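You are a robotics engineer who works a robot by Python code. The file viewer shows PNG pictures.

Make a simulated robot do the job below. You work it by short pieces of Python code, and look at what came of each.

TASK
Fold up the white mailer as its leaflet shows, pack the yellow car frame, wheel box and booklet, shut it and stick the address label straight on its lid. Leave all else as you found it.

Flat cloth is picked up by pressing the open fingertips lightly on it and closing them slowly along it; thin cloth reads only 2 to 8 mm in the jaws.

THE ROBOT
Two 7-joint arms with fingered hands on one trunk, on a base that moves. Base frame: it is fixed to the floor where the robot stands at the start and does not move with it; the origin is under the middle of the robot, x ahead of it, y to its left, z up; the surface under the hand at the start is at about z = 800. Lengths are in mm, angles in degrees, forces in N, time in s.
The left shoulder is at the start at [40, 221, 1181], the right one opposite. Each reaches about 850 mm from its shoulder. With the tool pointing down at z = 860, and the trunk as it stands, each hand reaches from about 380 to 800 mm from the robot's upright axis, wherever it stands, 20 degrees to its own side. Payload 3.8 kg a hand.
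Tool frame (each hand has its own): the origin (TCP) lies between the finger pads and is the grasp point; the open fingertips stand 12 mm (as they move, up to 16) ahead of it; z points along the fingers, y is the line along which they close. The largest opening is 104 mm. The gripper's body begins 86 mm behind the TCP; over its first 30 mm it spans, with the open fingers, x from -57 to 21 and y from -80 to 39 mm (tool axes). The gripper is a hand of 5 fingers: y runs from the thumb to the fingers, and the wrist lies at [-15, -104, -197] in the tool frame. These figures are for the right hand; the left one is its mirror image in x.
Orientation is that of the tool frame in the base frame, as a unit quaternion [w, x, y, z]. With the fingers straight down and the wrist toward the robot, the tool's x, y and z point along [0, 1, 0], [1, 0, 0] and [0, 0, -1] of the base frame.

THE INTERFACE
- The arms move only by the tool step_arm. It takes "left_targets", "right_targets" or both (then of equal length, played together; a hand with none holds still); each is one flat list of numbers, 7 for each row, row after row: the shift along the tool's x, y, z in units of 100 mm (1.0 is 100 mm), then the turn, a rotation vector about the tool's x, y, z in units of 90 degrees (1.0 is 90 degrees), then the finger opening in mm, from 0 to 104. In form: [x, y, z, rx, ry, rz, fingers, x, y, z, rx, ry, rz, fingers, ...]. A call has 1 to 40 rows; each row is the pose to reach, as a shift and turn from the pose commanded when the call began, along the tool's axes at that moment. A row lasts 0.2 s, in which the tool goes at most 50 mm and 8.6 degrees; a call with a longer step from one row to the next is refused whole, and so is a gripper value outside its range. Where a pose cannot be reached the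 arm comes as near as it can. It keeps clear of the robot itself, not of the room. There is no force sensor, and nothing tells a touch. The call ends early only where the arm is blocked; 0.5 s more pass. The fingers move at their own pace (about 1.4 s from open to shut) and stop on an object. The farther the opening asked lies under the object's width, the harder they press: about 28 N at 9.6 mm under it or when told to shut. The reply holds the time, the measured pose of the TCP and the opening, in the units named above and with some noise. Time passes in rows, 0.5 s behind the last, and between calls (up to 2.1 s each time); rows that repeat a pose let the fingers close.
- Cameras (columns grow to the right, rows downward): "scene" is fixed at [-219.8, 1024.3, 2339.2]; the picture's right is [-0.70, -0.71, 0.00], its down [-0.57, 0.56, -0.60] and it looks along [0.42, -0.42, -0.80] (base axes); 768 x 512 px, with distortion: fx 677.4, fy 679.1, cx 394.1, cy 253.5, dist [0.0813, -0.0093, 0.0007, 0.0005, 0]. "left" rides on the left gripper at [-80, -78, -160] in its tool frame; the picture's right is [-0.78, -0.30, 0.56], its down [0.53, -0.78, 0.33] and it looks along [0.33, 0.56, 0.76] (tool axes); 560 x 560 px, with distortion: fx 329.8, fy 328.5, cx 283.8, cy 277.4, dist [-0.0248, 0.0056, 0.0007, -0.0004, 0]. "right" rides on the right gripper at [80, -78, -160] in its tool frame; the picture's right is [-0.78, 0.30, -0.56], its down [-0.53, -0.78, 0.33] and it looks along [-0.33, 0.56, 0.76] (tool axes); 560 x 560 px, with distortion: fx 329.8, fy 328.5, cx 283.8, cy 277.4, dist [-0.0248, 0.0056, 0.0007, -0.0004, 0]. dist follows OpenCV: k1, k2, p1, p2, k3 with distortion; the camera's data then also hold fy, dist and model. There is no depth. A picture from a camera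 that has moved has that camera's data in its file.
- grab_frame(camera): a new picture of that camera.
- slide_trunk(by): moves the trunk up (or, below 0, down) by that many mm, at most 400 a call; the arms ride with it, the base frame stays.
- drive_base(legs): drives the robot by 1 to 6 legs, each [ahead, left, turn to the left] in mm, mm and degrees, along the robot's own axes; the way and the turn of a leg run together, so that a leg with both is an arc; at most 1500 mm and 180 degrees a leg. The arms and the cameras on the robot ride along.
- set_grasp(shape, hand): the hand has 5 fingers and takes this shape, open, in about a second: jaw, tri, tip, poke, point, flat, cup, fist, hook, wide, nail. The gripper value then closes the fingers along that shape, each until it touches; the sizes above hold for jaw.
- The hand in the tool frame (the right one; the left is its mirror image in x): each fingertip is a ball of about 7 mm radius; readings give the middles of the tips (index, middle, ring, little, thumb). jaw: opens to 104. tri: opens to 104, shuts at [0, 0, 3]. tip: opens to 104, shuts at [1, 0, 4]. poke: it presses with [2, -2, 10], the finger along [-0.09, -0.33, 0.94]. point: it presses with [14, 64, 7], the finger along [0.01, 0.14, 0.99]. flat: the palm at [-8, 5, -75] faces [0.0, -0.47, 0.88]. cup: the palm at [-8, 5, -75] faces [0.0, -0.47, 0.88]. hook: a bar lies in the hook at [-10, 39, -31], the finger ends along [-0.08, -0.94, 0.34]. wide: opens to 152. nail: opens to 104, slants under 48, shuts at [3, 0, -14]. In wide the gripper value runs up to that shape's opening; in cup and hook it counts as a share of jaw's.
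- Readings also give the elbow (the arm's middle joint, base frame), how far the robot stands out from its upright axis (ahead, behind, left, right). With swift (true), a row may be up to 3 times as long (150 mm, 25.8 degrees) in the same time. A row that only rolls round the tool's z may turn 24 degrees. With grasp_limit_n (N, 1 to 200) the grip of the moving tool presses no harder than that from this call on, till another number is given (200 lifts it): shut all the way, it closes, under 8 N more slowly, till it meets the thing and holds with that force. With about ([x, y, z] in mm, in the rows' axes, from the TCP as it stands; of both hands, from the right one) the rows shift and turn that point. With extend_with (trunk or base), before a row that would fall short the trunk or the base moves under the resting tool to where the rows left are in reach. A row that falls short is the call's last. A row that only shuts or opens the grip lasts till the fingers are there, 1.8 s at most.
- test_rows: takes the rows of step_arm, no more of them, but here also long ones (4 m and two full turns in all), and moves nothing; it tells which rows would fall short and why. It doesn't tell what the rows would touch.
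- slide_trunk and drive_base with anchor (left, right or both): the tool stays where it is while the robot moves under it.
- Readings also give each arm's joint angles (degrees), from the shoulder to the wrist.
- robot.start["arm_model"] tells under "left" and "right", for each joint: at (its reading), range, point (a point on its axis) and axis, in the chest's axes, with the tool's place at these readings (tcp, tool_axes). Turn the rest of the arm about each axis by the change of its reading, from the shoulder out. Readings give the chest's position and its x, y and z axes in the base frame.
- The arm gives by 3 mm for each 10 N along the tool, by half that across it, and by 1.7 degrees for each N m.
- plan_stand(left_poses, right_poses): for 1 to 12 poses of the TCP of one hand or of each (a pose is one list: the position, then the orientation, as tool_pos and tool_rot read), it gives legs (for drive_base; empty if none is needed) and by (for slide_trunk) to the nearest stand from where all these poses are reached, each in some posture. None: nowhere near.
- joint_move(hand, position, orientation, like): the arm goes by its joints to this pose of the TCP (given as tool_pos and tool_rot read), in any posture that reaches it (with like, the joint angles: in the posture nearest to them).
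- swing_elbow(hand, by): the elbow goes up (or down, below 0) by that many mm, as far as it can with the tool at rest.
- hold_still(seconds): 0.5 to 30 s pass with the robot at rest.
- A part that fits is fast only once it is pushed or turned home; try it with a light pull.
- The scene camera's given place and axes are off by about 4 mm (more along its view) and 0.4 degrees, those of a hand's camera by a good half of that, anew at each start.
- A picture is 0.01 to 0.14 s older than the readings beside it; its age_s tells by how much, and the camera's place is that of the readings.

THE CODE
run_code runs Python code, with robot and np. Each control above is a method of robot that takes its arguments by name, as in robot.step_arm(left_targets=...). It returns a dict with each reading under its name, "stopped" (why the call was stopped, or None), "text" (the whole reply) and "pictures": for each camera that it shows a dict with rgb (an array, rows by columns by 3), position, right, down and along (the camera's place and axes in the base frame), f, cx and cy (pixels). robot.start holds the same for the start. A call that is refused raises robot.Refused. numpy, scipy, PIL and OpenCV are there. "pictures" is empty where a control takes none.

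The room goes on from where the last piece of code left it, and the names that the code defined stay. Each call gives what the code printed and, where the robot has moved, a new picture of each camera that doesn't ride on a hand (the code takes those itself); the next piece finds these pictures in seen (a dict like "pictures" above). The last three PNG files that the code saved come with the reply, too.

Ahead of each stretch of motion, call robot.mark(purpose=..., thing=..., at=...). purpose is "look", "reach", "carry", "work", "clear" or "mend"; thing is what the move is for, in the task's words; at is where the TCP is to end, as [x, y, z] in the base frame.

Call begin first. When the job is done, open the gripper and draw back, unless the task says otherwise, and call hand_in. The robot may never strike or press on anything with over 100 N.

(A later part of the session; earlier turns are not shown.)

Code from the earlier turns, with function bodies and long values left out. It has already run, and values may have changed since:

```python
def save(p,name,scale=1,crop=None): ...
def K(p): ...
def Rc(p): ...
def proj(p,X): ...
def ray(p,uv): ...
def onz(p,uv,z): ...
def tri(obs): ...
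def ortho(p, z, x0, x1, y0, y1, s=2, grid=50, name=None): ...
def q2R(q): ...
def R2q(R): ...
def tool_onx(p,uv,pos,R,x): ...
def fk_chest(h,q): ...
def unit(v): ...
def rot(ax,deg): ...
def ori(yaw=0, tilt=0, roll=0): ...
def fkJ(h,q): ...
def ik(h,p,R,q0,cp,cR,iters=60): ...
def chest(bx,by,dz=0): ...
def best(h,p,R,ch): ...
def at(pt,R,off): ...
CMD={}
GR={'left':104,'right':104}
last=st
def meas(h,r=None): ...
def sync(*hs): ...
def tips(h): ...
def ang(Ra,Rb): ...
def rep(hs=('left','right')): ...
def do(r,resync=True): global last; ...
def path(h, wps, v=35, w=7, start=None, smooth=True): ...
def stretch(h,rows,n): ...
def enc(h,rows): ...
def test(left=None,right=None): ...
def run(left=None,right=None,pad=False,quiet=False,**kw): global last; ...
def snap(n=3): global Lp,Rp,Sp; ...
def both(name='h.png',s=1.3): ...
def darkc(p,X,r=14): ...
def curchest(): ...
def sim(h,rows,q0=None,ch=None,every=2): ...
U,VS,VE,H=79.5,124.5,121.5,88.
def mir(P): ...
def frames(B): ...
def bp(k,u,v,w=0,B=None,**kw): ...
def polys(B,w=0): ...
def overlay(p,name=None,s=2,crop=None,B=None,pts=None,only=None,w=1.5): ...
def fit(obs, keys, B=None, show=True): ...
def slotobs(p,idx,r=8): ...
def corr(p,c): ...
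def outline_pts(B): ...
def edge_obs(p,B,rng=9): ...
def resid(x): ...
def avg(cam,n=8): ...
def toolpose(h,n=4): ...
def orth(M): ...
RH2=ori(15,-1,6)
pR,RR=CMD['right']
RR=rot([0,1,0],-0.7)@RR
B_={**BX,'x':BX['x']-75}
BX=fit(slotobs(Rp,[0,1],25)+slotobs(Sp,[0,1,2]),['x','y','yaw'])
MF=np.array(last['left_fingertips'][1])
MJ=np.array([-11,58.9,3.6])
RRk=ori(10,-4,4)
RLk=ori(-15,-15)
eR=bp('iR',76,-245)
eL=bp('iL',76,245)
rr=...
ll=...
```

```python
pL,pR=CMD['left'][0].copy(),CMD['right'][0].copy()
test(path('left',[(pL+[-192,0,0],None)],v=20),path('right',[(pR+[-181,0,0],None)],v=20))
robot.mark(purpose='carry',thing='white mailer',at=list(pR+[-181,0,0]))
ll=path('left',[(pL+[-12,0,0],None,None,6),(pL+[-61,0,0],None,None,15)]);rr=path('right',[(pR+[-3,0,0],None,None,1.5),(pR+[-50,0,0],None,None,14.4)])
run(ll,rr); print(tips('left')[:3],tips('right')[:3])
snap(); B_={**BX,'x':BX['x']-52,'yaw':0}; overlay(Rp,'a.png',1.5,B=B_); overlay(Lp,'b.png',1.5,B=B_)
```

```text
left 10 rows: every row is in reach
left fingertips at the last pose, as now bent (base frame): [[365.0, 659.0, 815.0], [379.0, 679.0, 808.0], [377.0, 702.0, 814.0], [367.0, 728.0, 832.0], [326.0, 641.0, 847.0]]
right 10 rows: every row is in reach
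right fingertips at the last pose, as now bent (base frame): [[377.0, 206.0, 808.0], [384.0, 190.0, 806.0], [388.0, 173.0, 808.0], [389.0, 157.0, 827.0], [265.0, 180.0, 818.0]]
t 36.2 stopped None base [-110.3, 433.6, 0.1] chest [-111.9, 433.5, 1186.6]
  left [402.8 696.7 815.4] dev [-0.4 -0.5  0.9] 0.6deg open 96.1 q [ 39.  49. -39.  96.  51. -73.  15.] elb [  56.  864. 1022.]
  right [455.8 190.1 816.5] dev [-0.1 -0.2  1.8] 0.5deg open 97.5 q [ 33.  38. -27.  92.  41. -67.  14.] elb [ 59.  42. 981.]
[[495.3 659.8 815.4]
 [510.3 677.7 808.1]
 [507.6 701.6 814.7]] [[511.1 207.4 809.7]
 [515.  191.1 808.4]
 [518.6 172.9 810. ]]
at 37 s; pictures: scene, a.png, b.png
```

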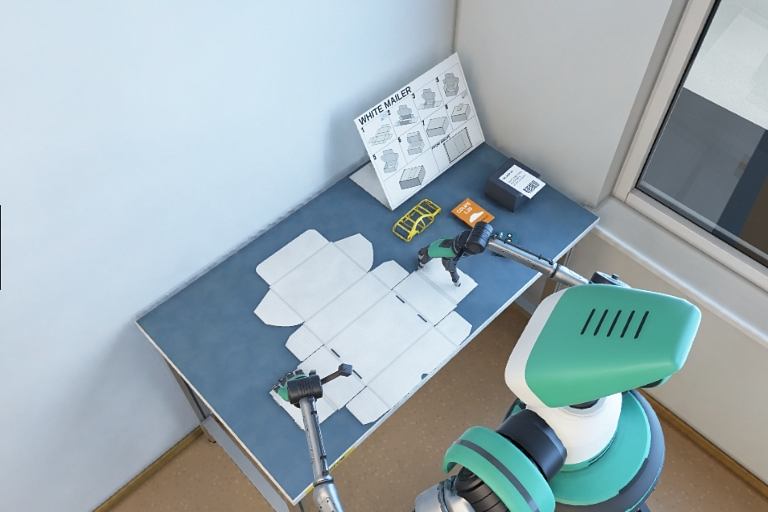

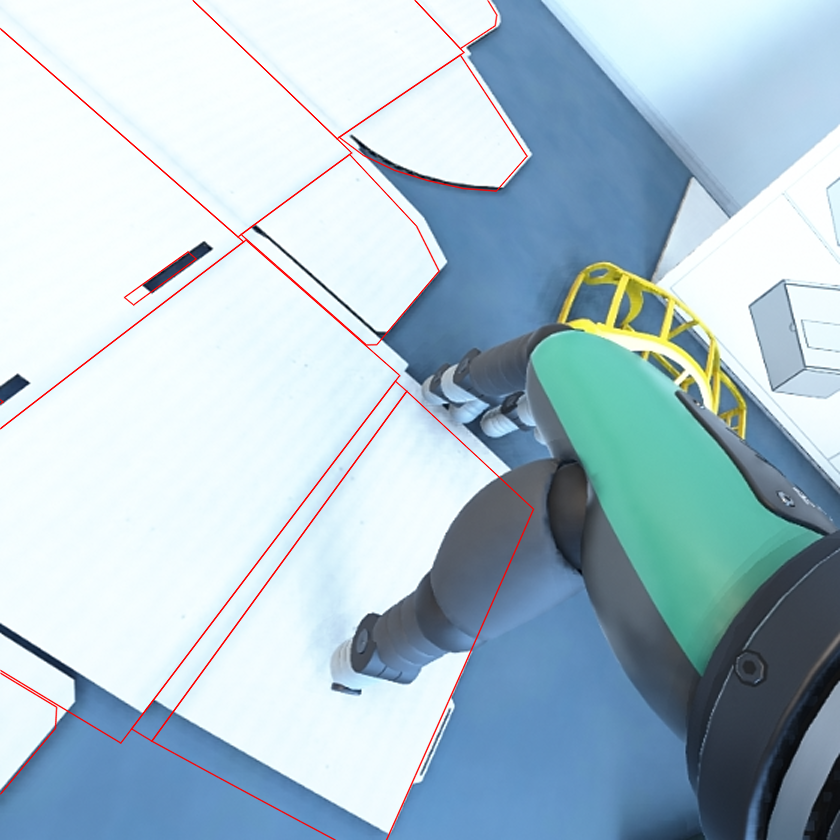

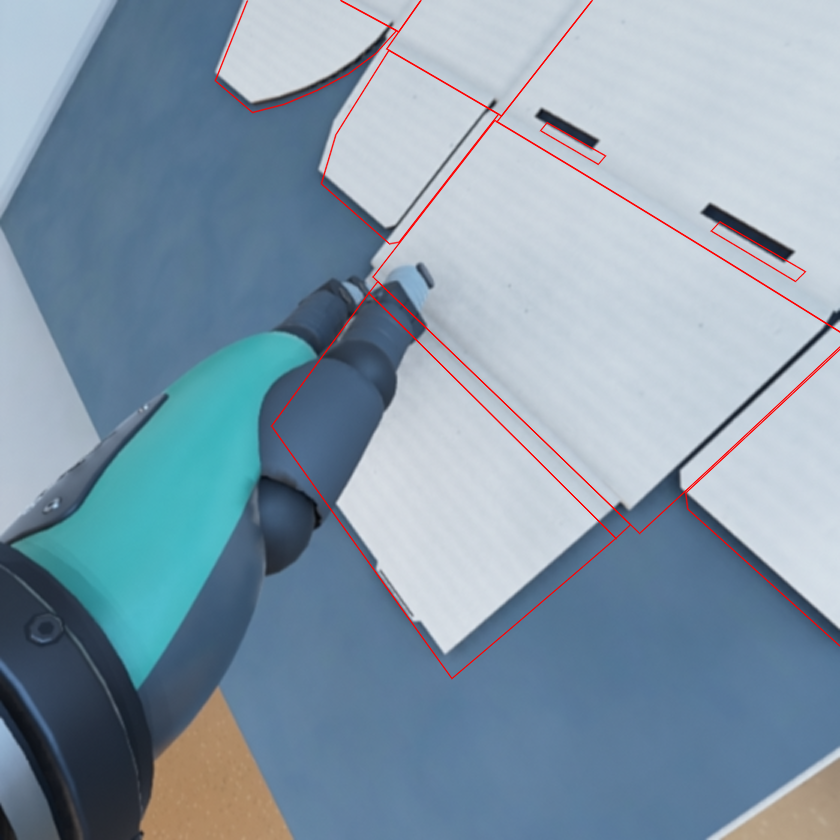

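```python
BX.update(x=434,yaw=0)
BX=fit(slotobs(Rp,[2],30)+slotobs(Lp,[0,1],35)+slotobs(Sp,[0,1,2,3]),['x','y','yaw'])
d=BX['x']-294; dy=np.radians(BX['yaw'])*245
pL,pR=CMD['left'][0].copy(),CMD['right'][0].copy()
ll=path('left',[(pL+[-d+8,0,0],None,None,16),(pL+[-d+dy,0,0],None,None,5)]);rr=path('right',[(pR+[-d+8,0,0],None,None,16),(pR+[-d-dy,0,0],None,None,5)])
run(ll,rr); print(tips('left')[:3],tips('right')[:3])
snap(); BX.update(x=294,yaw=0); overlay(Rp,'a.png',1.5); overlay(Lp,'b.png',1.5)
```

```text
{'x': 433.9, 'y': 433.4, 'yaw': 0.3} res [ 2.5  2.5 -1.6  1.8 -0.9  1.1  0.7  0.4  4.3  1.9 -0.3 -0.1  0.3 -0.1]
t 41.4 stopped None base [-110.2, 433.6, 0.1] chest [-112.0, 433.8, 1185.9]
  left [264.3 696.5 815.8] dev [-0.2 -0.7  1.3] 0.6deg open 96.1 q [ 17.  74. -34. 126.  52. -63.  33.] elb [ -32.  928. 1092.]
  right [315.8 189.9 817.1] dev [ 1.1 -0.4  2.4] 0.3deg open 97.9 q [  4.  57. -16. 123.  41. -63.  29.] elb [ -51.  -27. 1015.]
[[356.8 659.6 815.7]
 [372.6 679.2 808.5]
 [369.1 701.5 815. ]] [[371.1 207.1 809.9]
 [376.2 190.3 807.8]
 [378.5 172.5 810.1]]
at 41 s; pictures: scene, a.png, b.png
```

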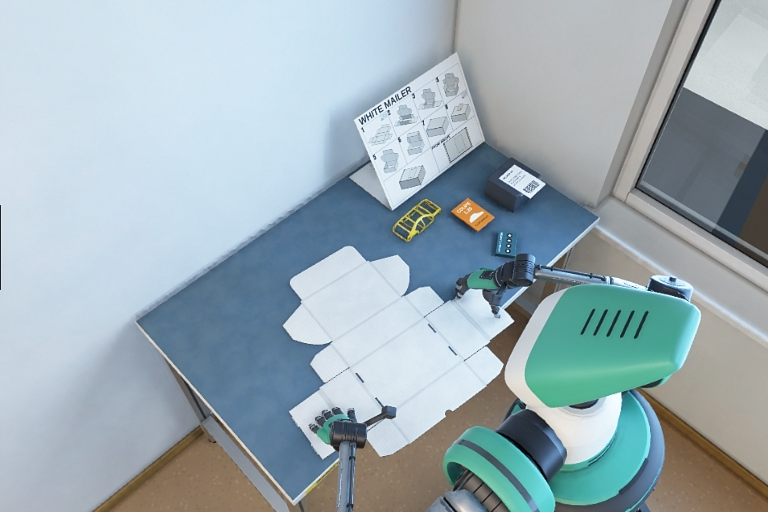

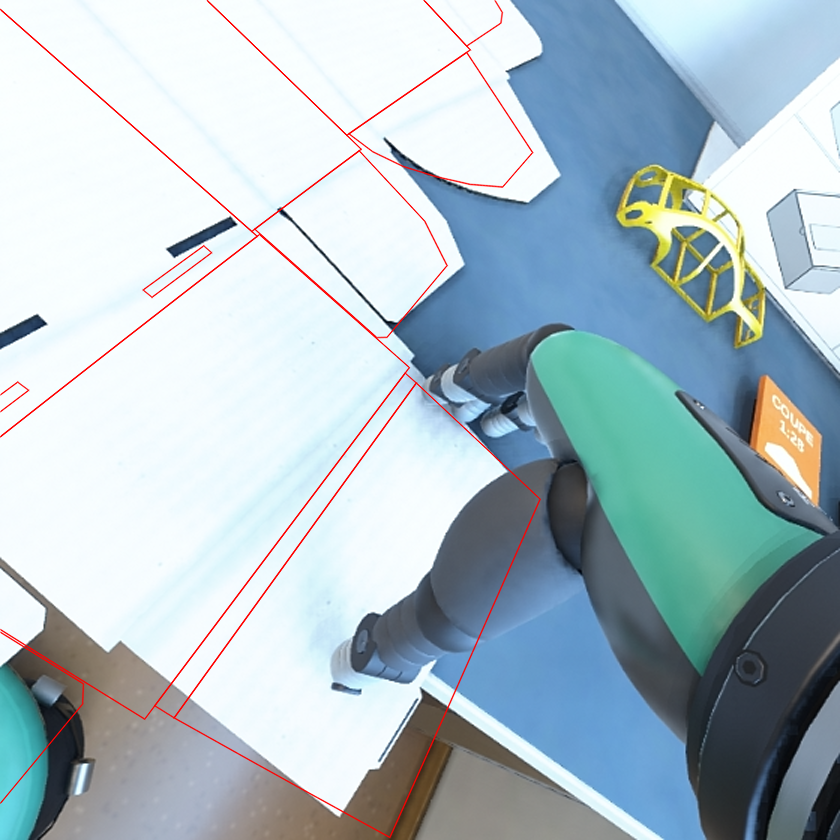

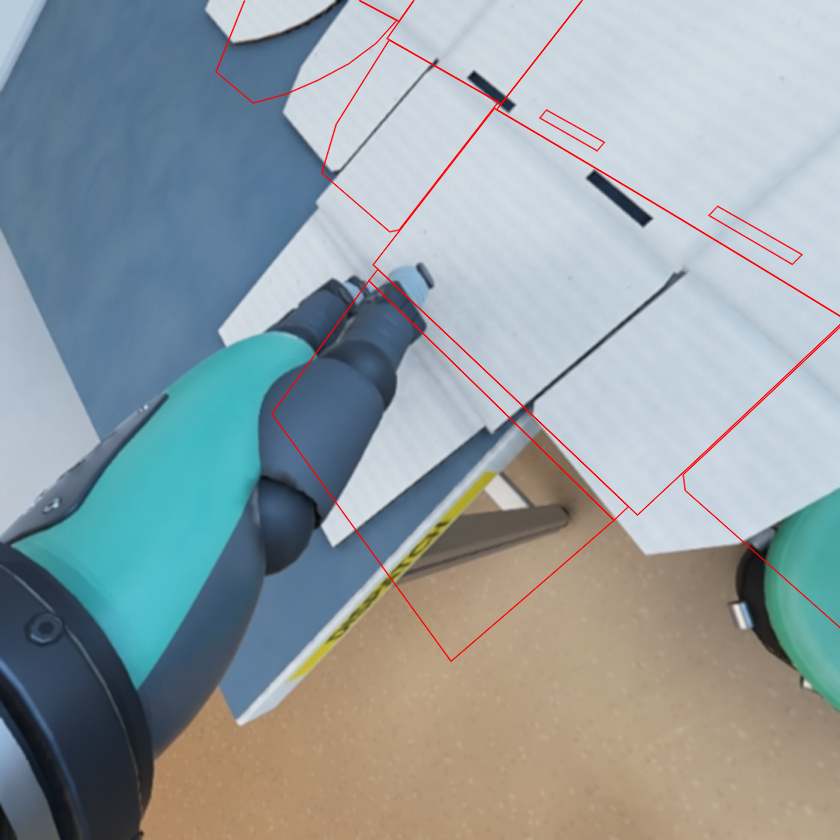

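```python
def px(c,r,s): return np.array([(c+.5)/s-.5,(r+.5)/s-.5])
BX=fit([(Lp,'base',(42,116.7,1.5),px(491,91,1.5)),(Lp,'base',(-42,116.7,1.5),px(619,197,1.5)),(Rp,'base',(42,-116.7,1.5),px(201,237,1.5))],['x','y','yaw'])
BX=fit(slotobs(Rp,[2],30)+slotobs(Lp,[0,1],30)+slotobs(Sp,[0,1,2,3]),['x','y','yaw'])
eL=bp('iL',76,250); print(eL,bp('iR',76,-245))
pL=CMD['left'][0].copy(); tp=tips('left')[1]
RLk2=ori(-15,-22)
zt=803.5
ll=path('left',[(pL+[5,0,14],None,None,10),(at([eL[0]+13,eL[1],820],RLk2,MF),RLk2,None,25),(at([eL[0]+12,eL[1],zt],RLk2,MF),RLk2,None,6),(at([380,eL[1]+2,zt],RLk2,MF),RLk2,None,10),(at([375,eL[1]+2,zt],RLk2,MF),RLk2,None,4)])
test(ll)
robot.mark(purpose='mend',thing='white mailer',at=list(ll[-1][0]))
run(ll); print(tips('left')[:3])
snap(); BX.update(x=294,yaw=0); overlay(Rp,'a.png',1.5); overlay(Lp,'b.png',1.5)
```

```text
{'x': 326.6, 'y': 442.0, 'yaw': -6.9} res [-0.2  0.6 -0.3  0.7  0.9  1. ]
{'x': 326.3, 'y': 442.2, 'yaw': -6.7} res [ 0.6  0.9  0.1  1.3  0.3  0.5  0.2  0.2 -3.1 -3.8 -0.2  0.1  0.2  0.1]
[431.1 681.6 801.2] [373.  190.  801.2]
left 15 rows: every row is in reach
left fingertips at the last pose, as now bent (base frame): [[362.0, 663.0, 814.0], [376.0, 682.0, 806.0], [373.0, 705.0, 812.0], [366.0, 731.0, 833.0], [327.0, 643.0, 849.0]]
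t 44.9 stopped None base [-110.3, 433.6, 0.1] chest [-112.2, 433.9, 1185.9]
  left [270.7 699.9 828.3] dev [ 0.7 -0.3  3.2] 0.5deg open 96.1 q [ 24.  68. -35. 122.  57. -75.  28.] elb [ -12.  918. 1067.]
  right [315.3 189.6 817.7] dev [ 0.6 -0.7  3. ] 0.4deg open 97.9 q [  3.  57. -16. 123.  40. -63.  29.] elb [ -49.  -30. 1015.]
[[362.5 663.4 816. ]
 [374.2 683.2 807.1]
 [374.7 705.3 815.1]]
at 45 s; pictures: scene, a.png, b.png
```

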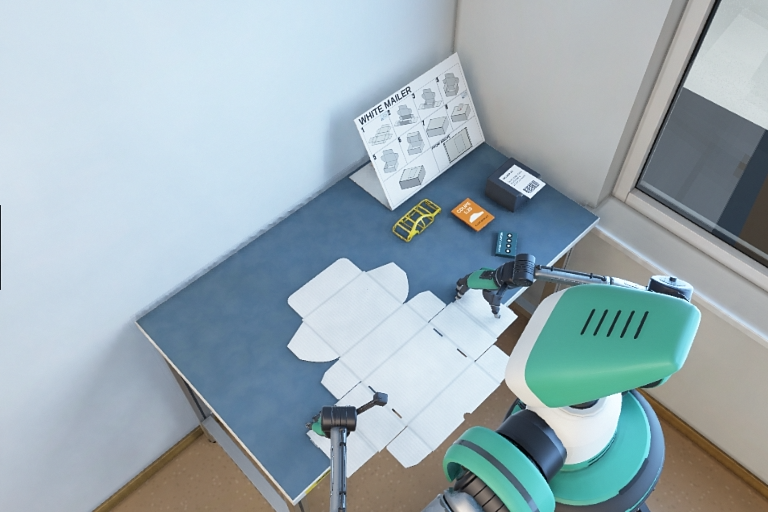

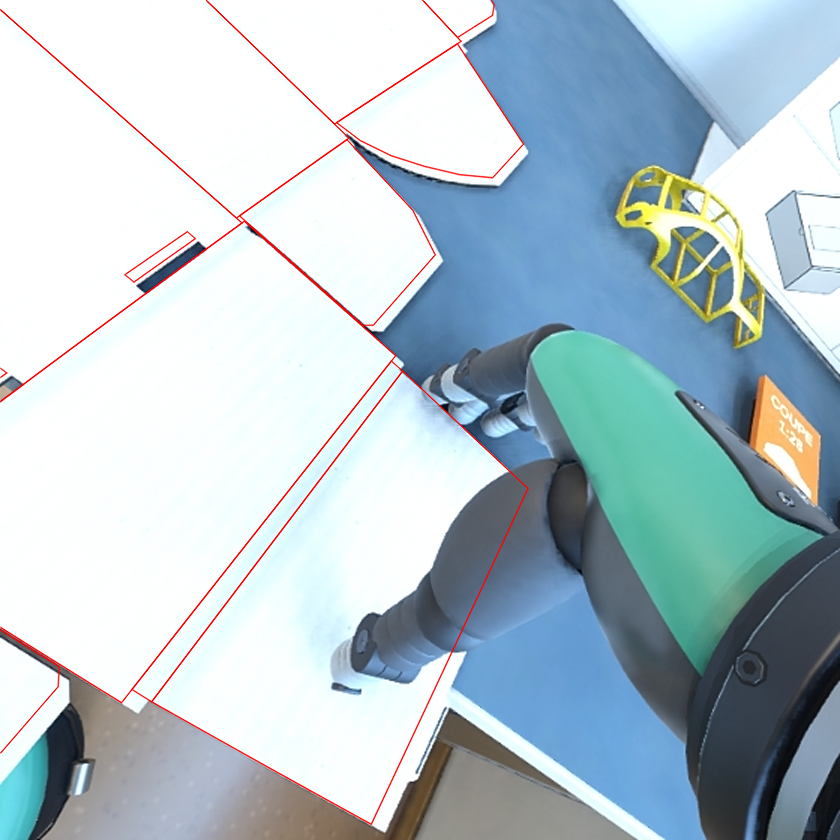

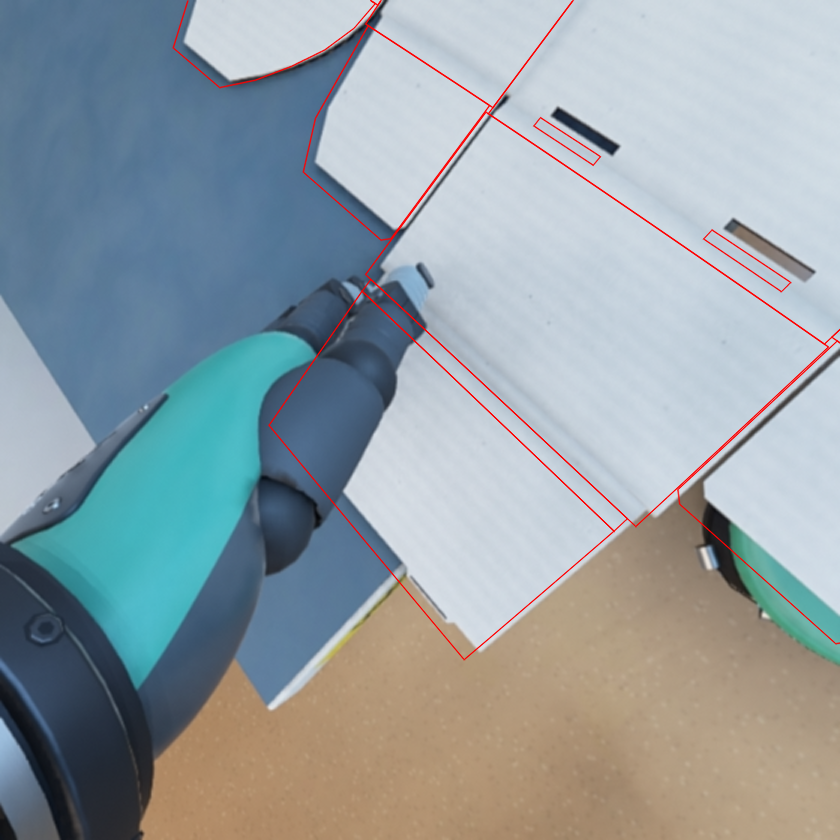

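```python
BX.update(y=436)
BX=fit(slotobs(Rp,[2],30)+slotobs(Lp,[0],30)+slotobs(Sp,[0,2]),['x','y','yaw'])
RHs=rot([0,1,0],-0.7)@ori(18,-1,6)
def about(p,R,c,ax,deg):
    M=rot(ax,deg); return (np.asarray(c)+M@(np.asarray(p)-c),M@R)
ph=np.array([289,434,811.5]); EDGE=np.array([265.5,0,800.])
pR=CMD['right'][0]
rr=path('right',[(pR+[3,5,20],None,None,12),([295,400,835],RHs),(ph+[0,0,7],RHs,None,15),(ph,RHs,None,4)])
rr2=path('right',[about(ph,RHs,EDGE,[0,1,0],-a) for a in (3,6,9,12,15,18)],start=(ph,RHs),w=3)
RLf=ori(-85,20)
ll=path('left',[(CMD['left'][0]+[5,0,22],None,None,12),(at([430,690,860],ori(-55,5),MF),ori(-55,5)),(at([432,680,835],RLf,MF),RLf,None,20)])
test(ll,rr+rr2); sim('left',ll)
```

```text
{'x': 290.9, 'y': 435.4, 'yaw': 0.8} res [ 0.4  0.7  0.2  1.2 -1.8 -2.8 -0.4 -0.1]
left 14 rows: every row is in reach
left fingertips at the last pose, as now bent (base frame): [[408.0, 689.0, 838.0], [430.0, 680.0, 836.0], [451.0, 691.0, 838.0], [472.0, 717.0, 844.0], [376.0, 730.0, 845.0]]
right 18 rows: every row is in reach
right fingertips at the last pose, as now bent (base frame): [[336.0, 458.0, 831.0], [342.0, 442.0, 830.0], [348.0, 426.0, 834.0], [345.0, 409.0, 852.0], [230.0, 415.0, 800.0]]
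   0 p [273. 700. 836.] e0 m23 [ 28.  68. -37. 121.  59. -76.  28.] elb [  -7.  920. 1075.] wr [ 254.  721. 1058.]
   2 p [288. 710. 845.] e0 m24 [ 31.  73. -40. 120.  64. -68.  20.] elb [ -10.  929. 1096.] wr [ 259.  742. 1064.]
   4 p [312. 730. 840.] e0 m30 [ 29.  76. -39. 114.  74. -55.  -0.] elb [ -20.  935. 1111.] wr [ 268.  785. 1052.]
   6 p [336. 749. 836.] e0 m38 [ 28.  76. -38. 106.  90. -48. -27.] elb [ -21.  935. 1110.] wr [ 283.  830. 1037.]
   8 p [361. 768. 831.] e0 m50 [ 26.  71. -34.  94. 106. -51. -56.] elb [ -14.  927. 1089.] wr [ 303.  876. 1019.]
   10 p [382. 770. 811.] e0 m50 [ 32.  59. -32.  76. 111. -65. -77.] elb [  19.  898. 1045.] wr [343. 905. 985.]
   12 p [402. 771. 791.] e0 m33 [ 45.  46. -35.  51. 112. -82. -98.] elb [  78.  855. 1029.] wr [389. 929. 949.]
   13 p [413. 772. 780.] e0 m23 [  56.   36.  -39.   27.  109.  -92. -112.] elb [ 130.  815. 1043.] wr [413. 938. 930.]
at 45 s; pictures: scene
```

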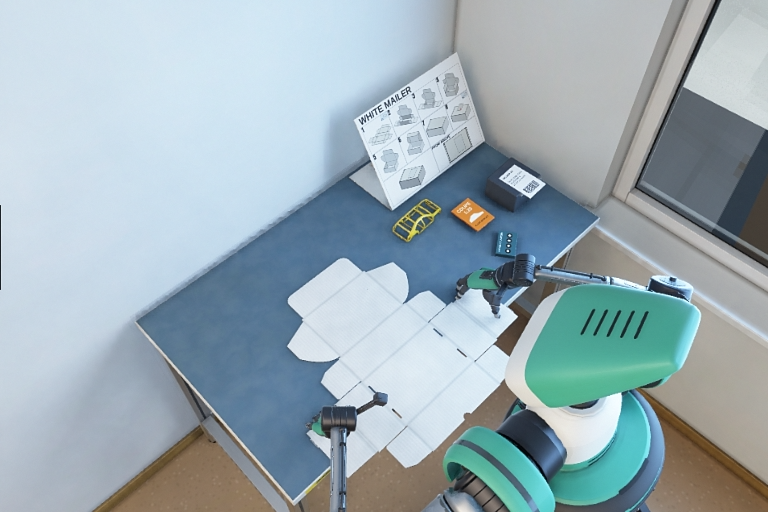

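```python
ph=np.array([287,434,811.5])
rr=path('right',[(pR+[3,5,20],None,None,12),([293,400,835],RHs),(ph+[0,0,7],RHs,None,15),(ph,RHs,None,4)])
ll=path('left',[(CMD['left'][0]+[5,0,22],None,None,12),(at([420,685,865],ori(-50,0),MF),ori(-50,0)),(at([440,680,875],ori(-70,14),MF),ori(-70,14),None,20)])
robot.mark(purpose='reach',thing='white mailer: base',at=list(ph))
run(ll,rr); print(tips('right'))
robot.mark(purpose='work',thing='white mailer: back wall',at=list(about(ph,RHs,EDGE,[0,1,0],-15)[0]))
run(None,path('right',[about(ph,RHs,EDGE,[0,1,0],-a) for a in (3,6,9,12,15)],w=2.5)); print(tips('right'))
snap(); 
def seesaw(B,a,x0=None):
    p,_=about([B['x'],B['y'],B['z']],np.eye(3),EDGE,[0,1,0],-a); return {**B,'x':p[0],'y':p[1],'z':p[2],'pitch':-a}
B_=seesaw(BX,15); overlay(Rp,'a.png',1.5,B=B_); overlay(Lp,'b.png',1.5,B=B_); overlay(Sp,'c.png',4,(260,220,540,490),B=B_)
```

```text
t 48.1 stopped None base [-110.3, 433.6, 0.1] chest [-112.3, 433.2, 1185.7]
  left [396.  767.4 830.3] dev [ 0.  -1.1 -0. ] 0.4deg open 96.1 q [ 32.  54. -24.  73. 108. -73. -80.] elb [  32.  886. 1030.]
  right [287.9 434.4 815.6] dev [0.9 0.4 4.1] 0.6deg open 97.5 q [ 20.  25. -47. 122.  10. -78.  40.] elb [ 17. 112. 921.]
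[[340.8 458.9 812.9]
 [346.7 440.7 810.4]
 [352.6 425.6 812.1]
 [355.8 409.4 830.9]
 [231.  416.1 813. ]]
t 50.0 stopped None base [-110.3, 433.6, 0.1] chest [-111.9, 432.3, 1185.3]
  left [396.5 767.6 830.1] dev [ 0.5 -0.9 -0.2] 0.5deg open 96.1 q [ 32.  54. -24.  73. 108. -73. -80.] elb [  32.  886. 1030.]
  right [283.1 434.2 818.2] dev [-0.2  0.2  1.5] 0.8deg open 95.1 q [ 15.  29. -52. 126.  -9. -69.  46.] elb [-11.  90. 920.]
[[335.  458.8 828.1]
 [342.9 443.2 827.5]
 [346.8 425.6 830.3]
 [345.4 409.4 849.3]
 [229.1 415.8 802.6]]
at 50 s; pictures: scene, a.png, b.png, c.png
```

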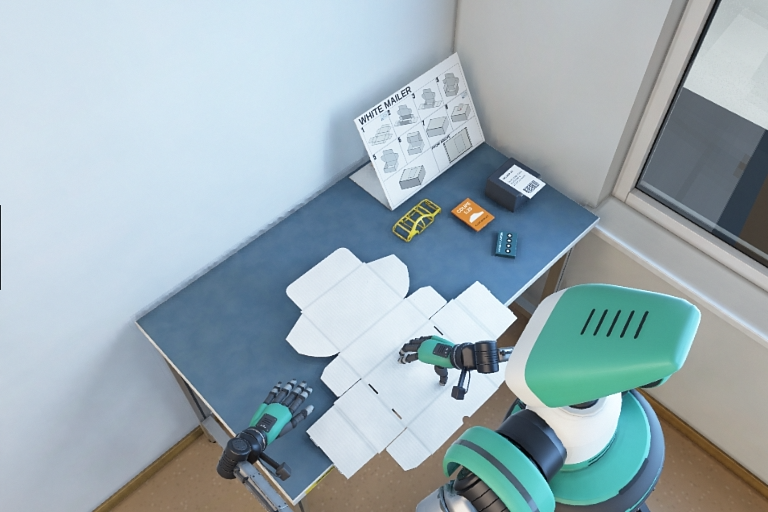

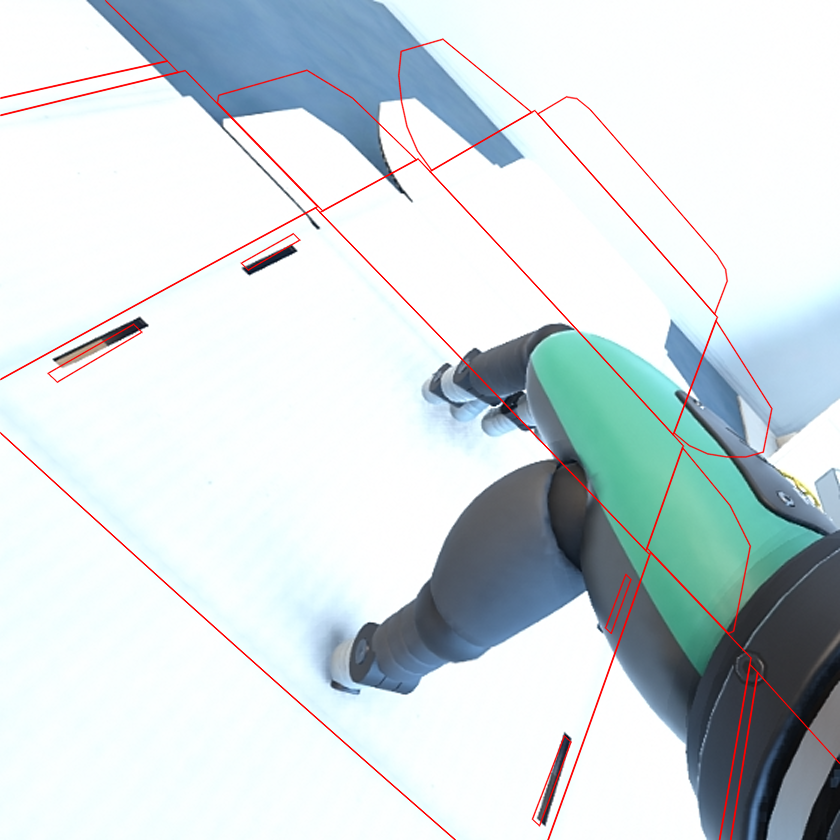

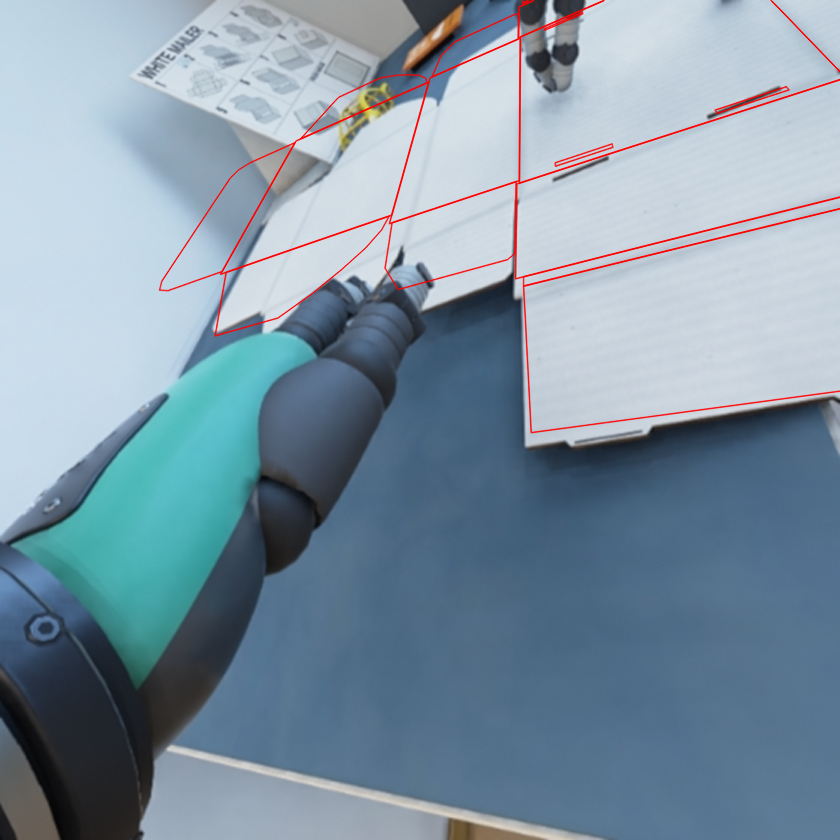

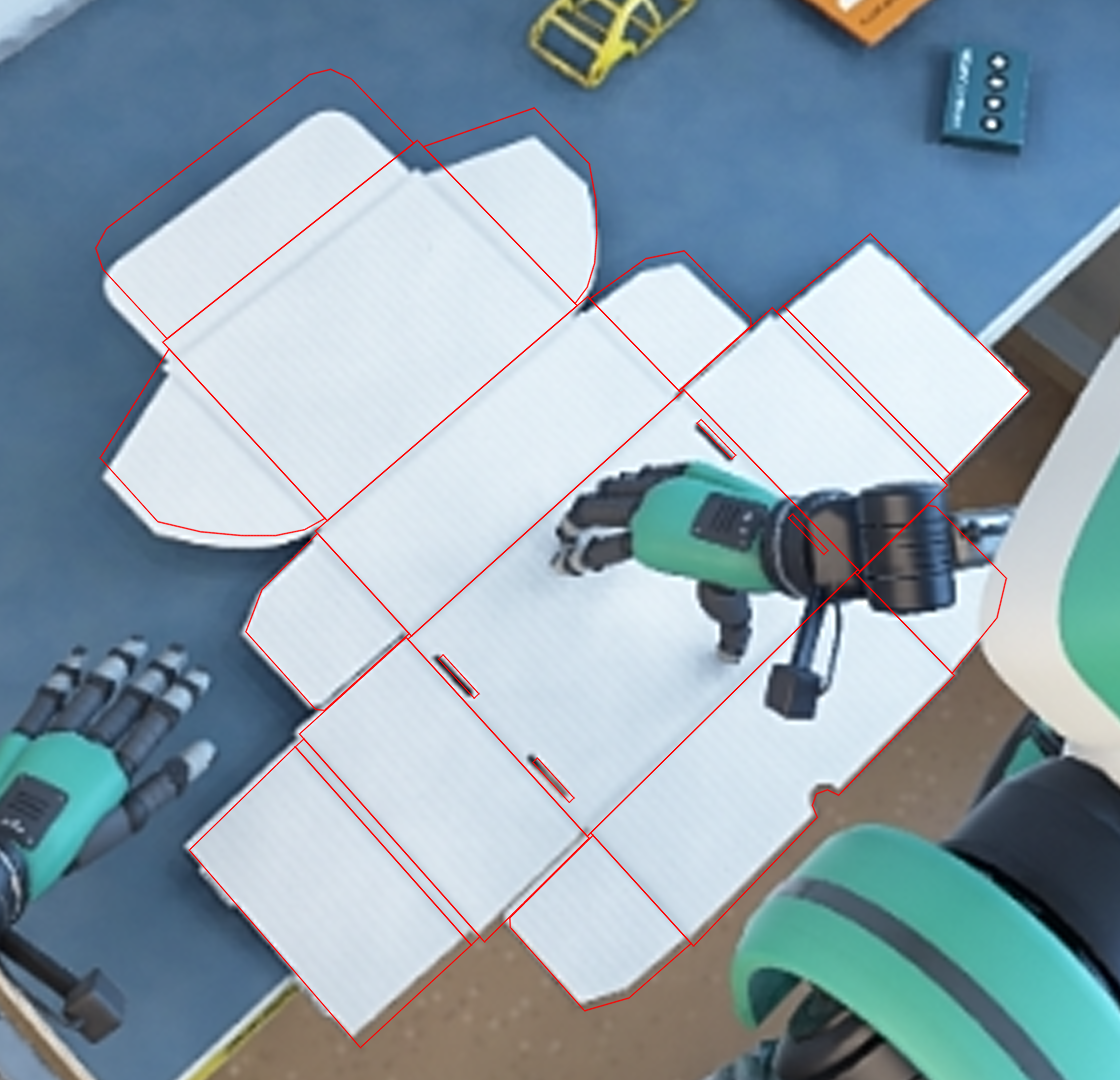

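```python
def spx(c,r,s,o): return px(c,r,s)+np.array(o)
o=(260,220)
obs=[(Sp,'dR',(U+H+122,-190.5),spx(535,137,4,o)),(Sp,'dL',(U+H+122,190.5),spx(104,478,4,o)),(Sp,'dL',(U+H+68,190.5),spx(158,537,4,o)),
(Sp,'eBR',(U+69,-195.5),spx(683,262,4,o)),(Sp,'eBL',(U+69,195.5),spx(246,637,4,o)),(Sp,'iR',(74,-305),spx(871,242,4,o)),(Sp,'iL',(74,305),spx(186,848,4,o)),
(Lp,'iL',(74,305,1.4),px(526,447,1.5)),(Lp,'base',(42,116.7,1.4),px(581,169,1.5)),(Rp,'base',(42,116.7,1.4),px(270,261,1.5)),(Rp,'base',(-42,116.7,1.4),px(100,342,1.5)),(Rp,'base',(-42,-116.7,1.4),px(555,780,1.5)),
(Rp,'dL',(U+H+122,190.5,1.4),px(416,98,1.5)),(Rp,'dL',(U+H+68,190.5,1.4),px(381,102,1.5)),(Rp,'eBL',(U+69,195.5,1.4),px(303,108,1.5))]
B_=fit(obs,['x','y','z','yaw','pitch','B','lid','oL'],B=B_)
for k,u,v in [('eBL',U+6,195),('eBL',U+69,195),('B',U,121),('B',U+H,121),('dL',U+H+68,190),('tuck',U+H+237,88),('iL',74,305)]: print(k,u,v,bp(k,u,v,-1.4,B=B_))
overlay(Lp,'b.png',1.5,B=B_)
```

```text
{'x': 290.7, 'y': 435.7, 'z': 805.4, 'yaw': -0.1, 'pitch': -7.8, 'B': -0.9, 'lid': -1.9, 'oL': 0.6} res [-0.8  0.7 -0.6  0.2 -0.3 -0.2 -0.3  1.  -0.9  0.2 -0.1  0.7 -0.7 -0.2 -0.1  0.1  0.6 -0.1  0.5 -0.1  0.9  0.3 -0.   0.7  0.6  0.2  0.7  0.3 -1.8 -0.9]
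eBL 85.5 195 [375.9 630.6 815.6]
eBL 148.5 195 [438.5 630.5 823.2]
B 79.5 121 [369.9 556.6 814.9]
B 167.5 121 [457.2 556.4 825.5]
dL 235.5 190 [525.  625.3 831.4]
tuck 404.5 88 [693.2 523.  846.1]
iL 74 305 [364.5 740.6 816. ]
at 50 s; pictures: b.png
```

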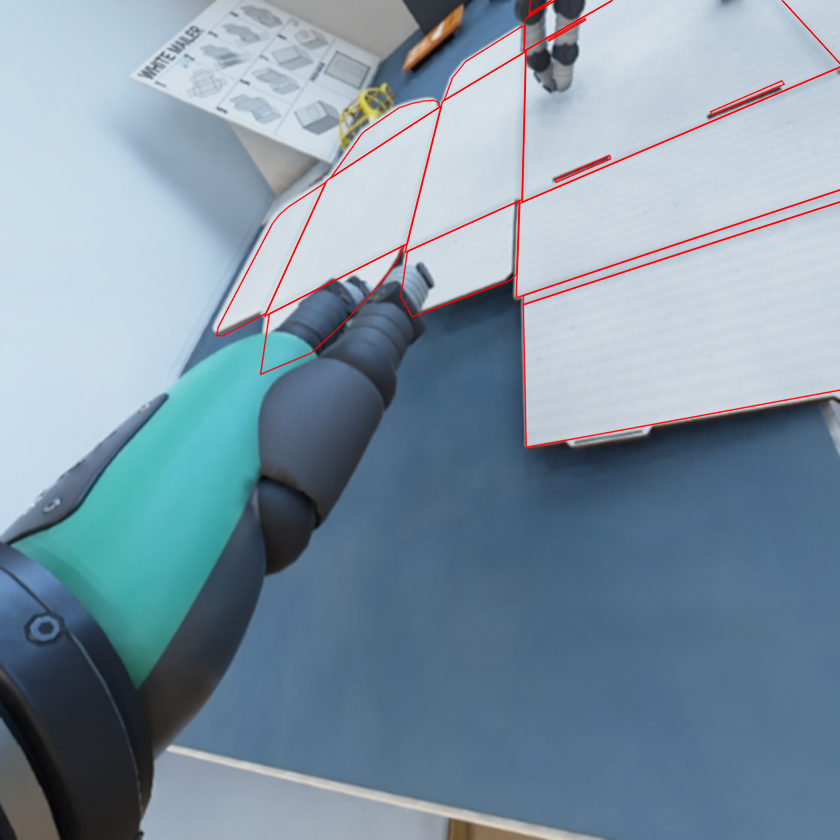

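```python
BS=B_
Ra=ori(-72,20);Rb=ori(-85,20)
ll=path('left',[(at([450,665,825],Ra,MF),Ra,None,20),(at([452,645,811],Ra,MF),Ra,None,12),(at([452,638,810.5],Ra,MF),Ra,None,5)])
ll2=path('left',[(at([452,522,811],Rb,MF),Rb,None,15)],start=ll[-1][:2])
test(ll+ll2)
rr=path('right',[(about(ph,RHs,EDGE,[0,1,0],-20)[0]+[0,0,-1],about(ph,RHs,EDGE,[0,1,0],-20)[1])],w=2)
robot.mark(purpose='reach',thing='white mailer: back wall',at=list(ll2[-1][0]))
run(ll,rr); print(tips('left'),tips('right'))
snap(); B_=seesaw({**BX,'B':-1,'lid':-2},12); overlay(Rp,'a.png',1.5,B=B_); overlay(Lp,'b.png',1.5,B=B_)
```

```text
left 15 rows: every row is in reach
left fingertips at the last pose, as now bent (base frame): [[428.0, 531.0, 815.0], [451.0, 523.0, 808.0], [472.0, 533.0, 814.0], [493.0, 559.0, 820.0], [396.0, 572.0, 822.0]]
t 54.4 stopped None base [-110.2, 433.6, 0.1] chest [-111.9, 432.8, 1184.2]
  left [413.  722.4 757.5] dev [ 0.3 -0.6  1.7] 0.2deg open 96.1 q [ 36.  42. -28.  58. 109. -72. -93.] elb [ 63. 839. 996.]
  right [281.6 432.8 818.5] dev [-0.2 -1.2  1.3] 0.9deg open 94.8 q [ 12.  30. -54. 127. -16. -65.  48.] elb [-24.  88. 920.]
[[427.2 641.2 813.3]
 [451.9 637.2 809.4]
 [469.  653.5 813.4]
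 [483.8 683.3 819.4]
 [387.8 674.5 821.2]] [[332.4 457.7 832.7]
 [339.5 441.2 833.1]
 [344.1 424.5 835.9]
 [341.2 408.4 854.8]
 [230.8 416.  799. ]]
at 55 s; pictures: scene, a.png, b.png
```

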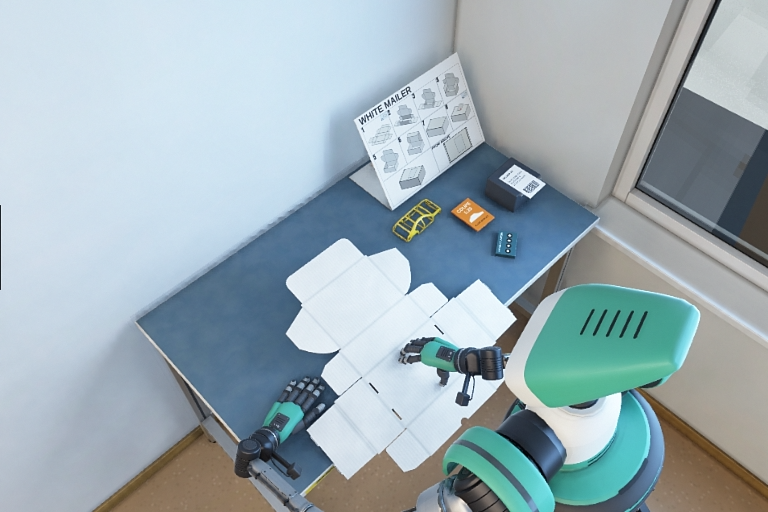

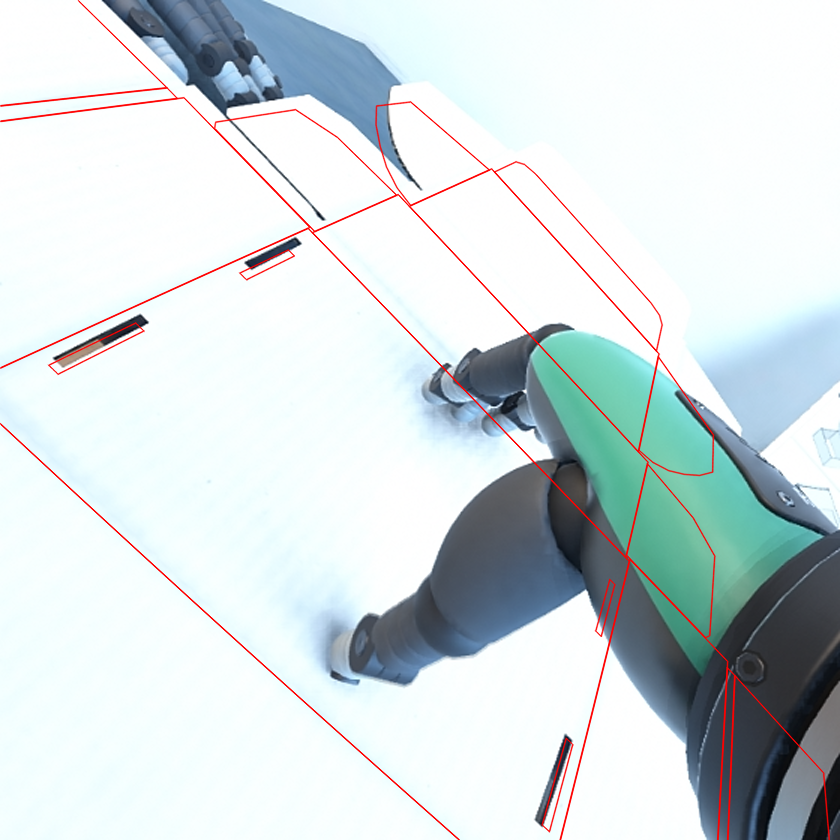

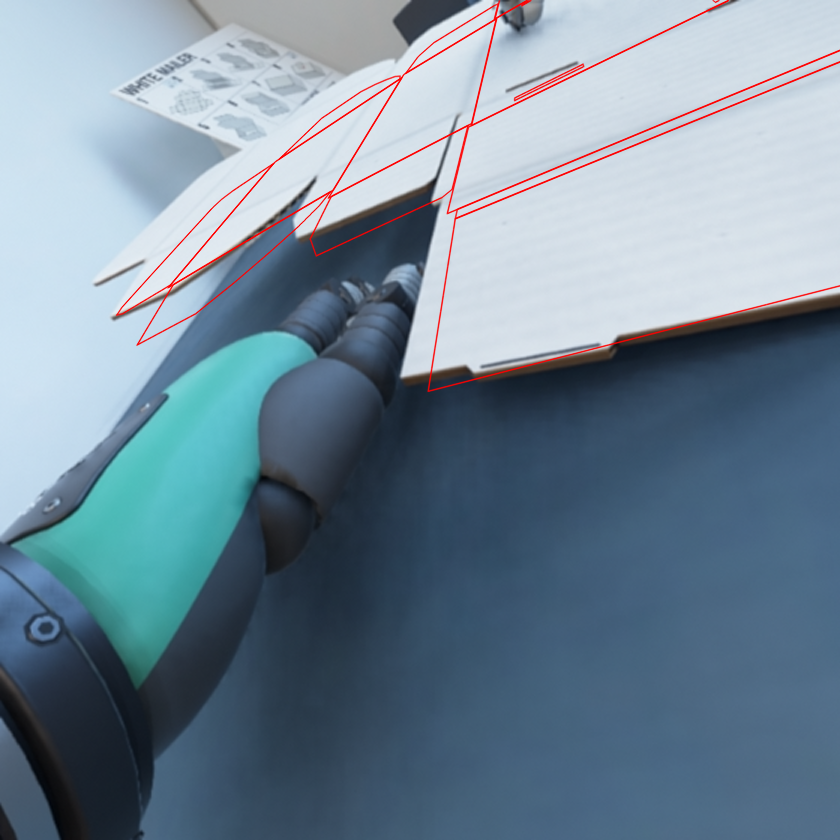

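```python
ll=path('left',[(at([459,600,811],ori(-80,21),MF),ori(-80,21),None,15),(at([458,526,811],ori(-85,21),MF),ori(-85,21),None,15),(at([458,520,811],ori(-85,21),MF),ori(-85,21),None,6)])
run(ll); print(tips('left'),tips('right'))
snap(); B_=seesaw({**BX,'x':292,'B':-1,'lid':-2},14); overlay(Rp,'a.png',1.5,B=B_); overlay(Lp,'b.png',1.5,B=B_)
```

```text
t 59.1 stopped None base [-110.2, 433.6, 0.1] chest [-111.9, 432.9, 1184.3]
  left [439.5 609.5 753.5] dev [ 0.6 -1.2 -1.2] 0.3deg open 96.1 q [ 47.  27. -35.  46. 102. -77. -97.] elb [124. 773. 993.]
  right [281.4 433.1 818.4] dev [-0.4 -0.9  1.2] 0.7deg open 93.4 q [ 12.  30. -54. 127. -16. -65.  48.] elb [-24.  87. 921.]
[[434.9 528.3 810.9]
 [458.5 519.5 805.5]
 [478.5 530.9 811.1]
 [499.6 556.7 816.6]
 [404.  569.8 817.9]] [[332.2 457.9 832.8]
 [339.2 441.4 833.2]
 [343.8 424.7 836.1]
 [340.8 408.6 855. ]
 [230.  414.6 800. ]]
at 60 s; pictures: scene, a.png, b.png
```

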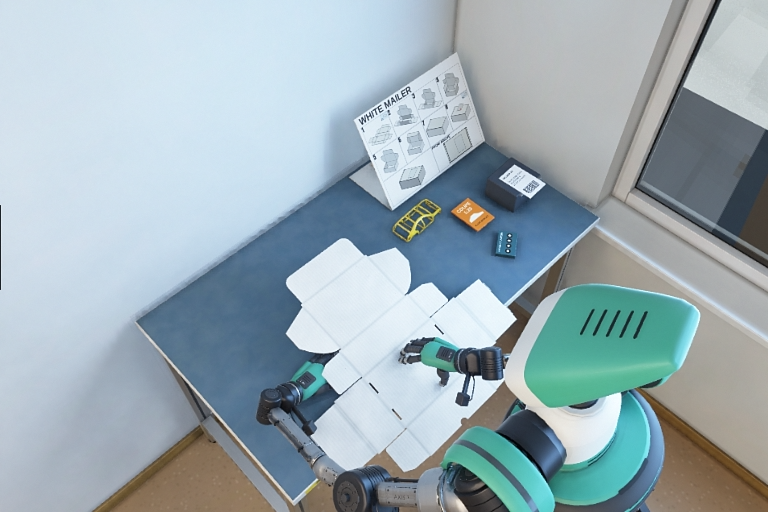

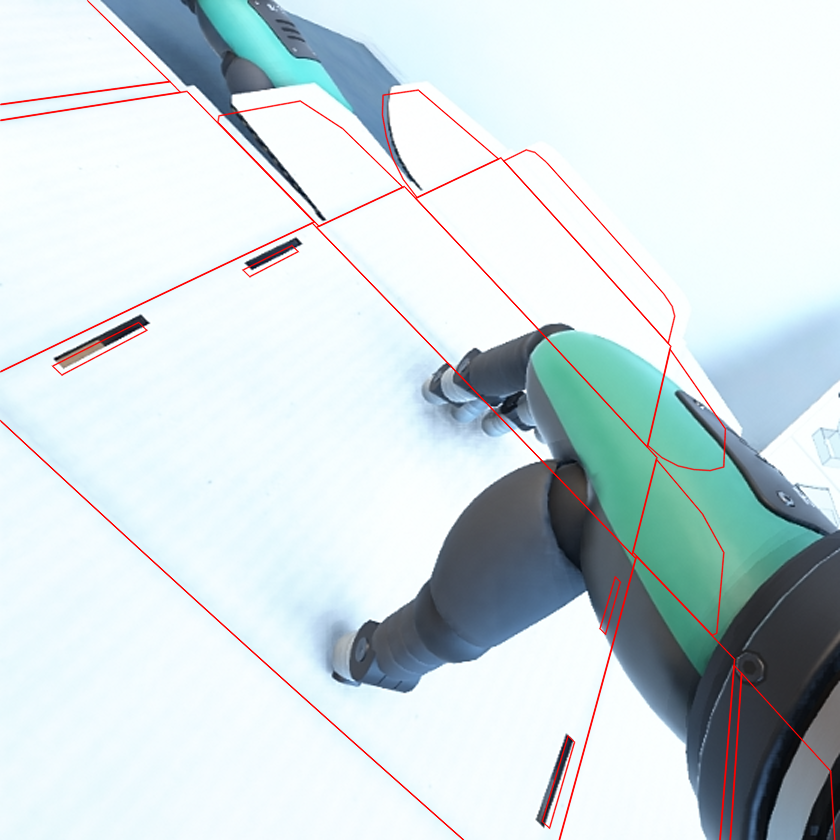

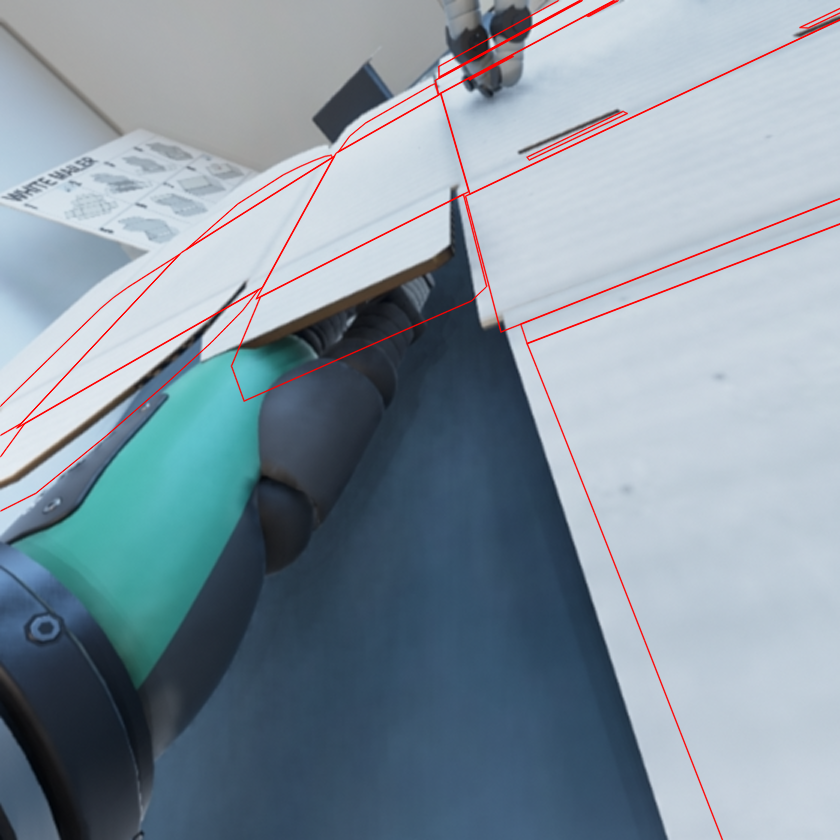

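```python
BX.update(x=291.5,y=435.5,yaw=0.,z=801.3,pitch=0.)
TF=np.array([-39,57.1,-47.]); Rb=ori(-87,21)
def wallpt(k,r,v,phi,off=-9.5,B=None):
    s=1 if k=='B' else -1
    return bp(k,s*(U+r),v,off,B=B,**{k:phi})
robot.mark(purpose='work',thing='white mailer: back wall',at=list(at(wallpt('B',62,103,90),Rb,TF)))
l1=path('left',[(at(wallpt('B',62,103,24),Rb,TF),Rb,None,12)])
l2=path('left',[(at(wallpt('B',62,103,a),Rb,TF),Rb,None,4) for a in (28,32,36)],start=l1[-1][:2])
l3=path('left',[(at(wallpt('B',62,103,a),Rb,TF),Rb,None,7) for a in (42,48,54,60)],start=l2[-1][:2])
test(l1+l2+l3)
r0=(CMD['right'][0],CMD['right'][1],104)
r2=[about(ph,RHs,EDGE,[0,1,0],-a)+(104,) for a in np.linspace(17,0,len(l1)+len(l2)-2)]
run(l1+l2+l3,[r0,r0]+r2,pad=True); print(tips('left'),tips('right'))
snap(); BX.update(B=60); overlay(Rp,'a.png',1.5); overlay(Lp,'b.png',1.5); overlay(Sp,'c.png',4,(260,220,540,490))
```

```text
Traceback (most recent call last):
  File "code35", line 7, in <module>
    robot.mark(purpose='work',thing='white mailer: back wall',at=list(at(wallpt('B',62,103,90),Rb,TF)))
                                                                         ~~~~~~^^^^^^^^^^^^^^^
  File "code35", line 6, in wallpt
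    return bp(k,s*(U+r),v,off,B=B,**{k:phi})
TypeError: bp() got multiple values for keyword argument 'B'
at 60 s; pictures: none, as the robot has not moved
```

```python
def wallpt(k,r,v,phi,off=-9.5):
    s=1 if k=='B' else -1
    return bp(k,s*(U+r),v,off,B={**BX,k:phi})
robot.mark(purpose='work',thing='white mailer: back wall',at=list(at(wallpt('B',62,103,90),Rb,TF)))
l1=path('left',[(at(wallpt('B',62,103,24),Rb,TF),Rb,None,12)])
l2=path('left',[(at(wallpt('B',62,103,a),Rb,TF),Rb,None,3) for a in (28,32,36)],start=l1[-1][:2])
l3=path('left',[(at(wallpt('B',62,103,a),Rb,TF),Rb,None,7) for a in (42,48,54,60)],start=l2[-1][:2])
test(l1+l2+l3)
r0=(CMD['right'][0],CMD['right'][1],104)
r2=[about(ph,RHs,EDGE,[0,1,0],-a)+(104,) for a in np.linspace(17,0,len(l1)+len(l2)-2)]
run(l1+l2+l3,[r0,r0]+r2,pad=True); print(tips('left'),tips('right'))
snap(); BX.update(B=60); overlay(Rp,'a.png',1.5); overlay(Lp,'b.png',1.5); overlay(Sp,'c.png',4,(260,220,540,490))
```

```text
left 13 rows: every row is in reach
left fingertips at the last pose, as now bent (base frame): [[439.0, 495.0, 846.0], [462.0, 487.0, 840.0], [483.0, 496.0, 846.0], [505.0, 521.0, 851.0], [409.0, 538.0, 852.0]]
t 62.8 stopped None base [-110.3, 433.6, 0.1] chest [-112.0, 434.2, 1185.2]
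  left [446.4 576.8 788.1] dev [-0.9 -0.2  2.2] 0.6deg open 0.0 q [ 50.  26. -37.  50. 101. -76. -92.] elb [ 129.  768. 1003.]
  right [288.  434.2 816.6] dev [1.  0.2 5.1] 0.9deg open 103.2 q [ 20.  25. -48. 122.  10. -78.  40.] elb [ 19. 108. 918.]
[[439.5 496.  844.7]
 [462.  486.1 840.2]
 [482.3 496.9 846. ]
 [504.2 522.  851.6]
 [413.2 537.7 853.9]] [[340.8 458.8 814.2]
 [344.7 444.  811.3]
 [352.8 425.6 813.5]
 [355.9 409.4 832.3]
 [230.7 415.3 813.7]]
at 63 s; pictures: scene, a.png, b.png, c.png
```

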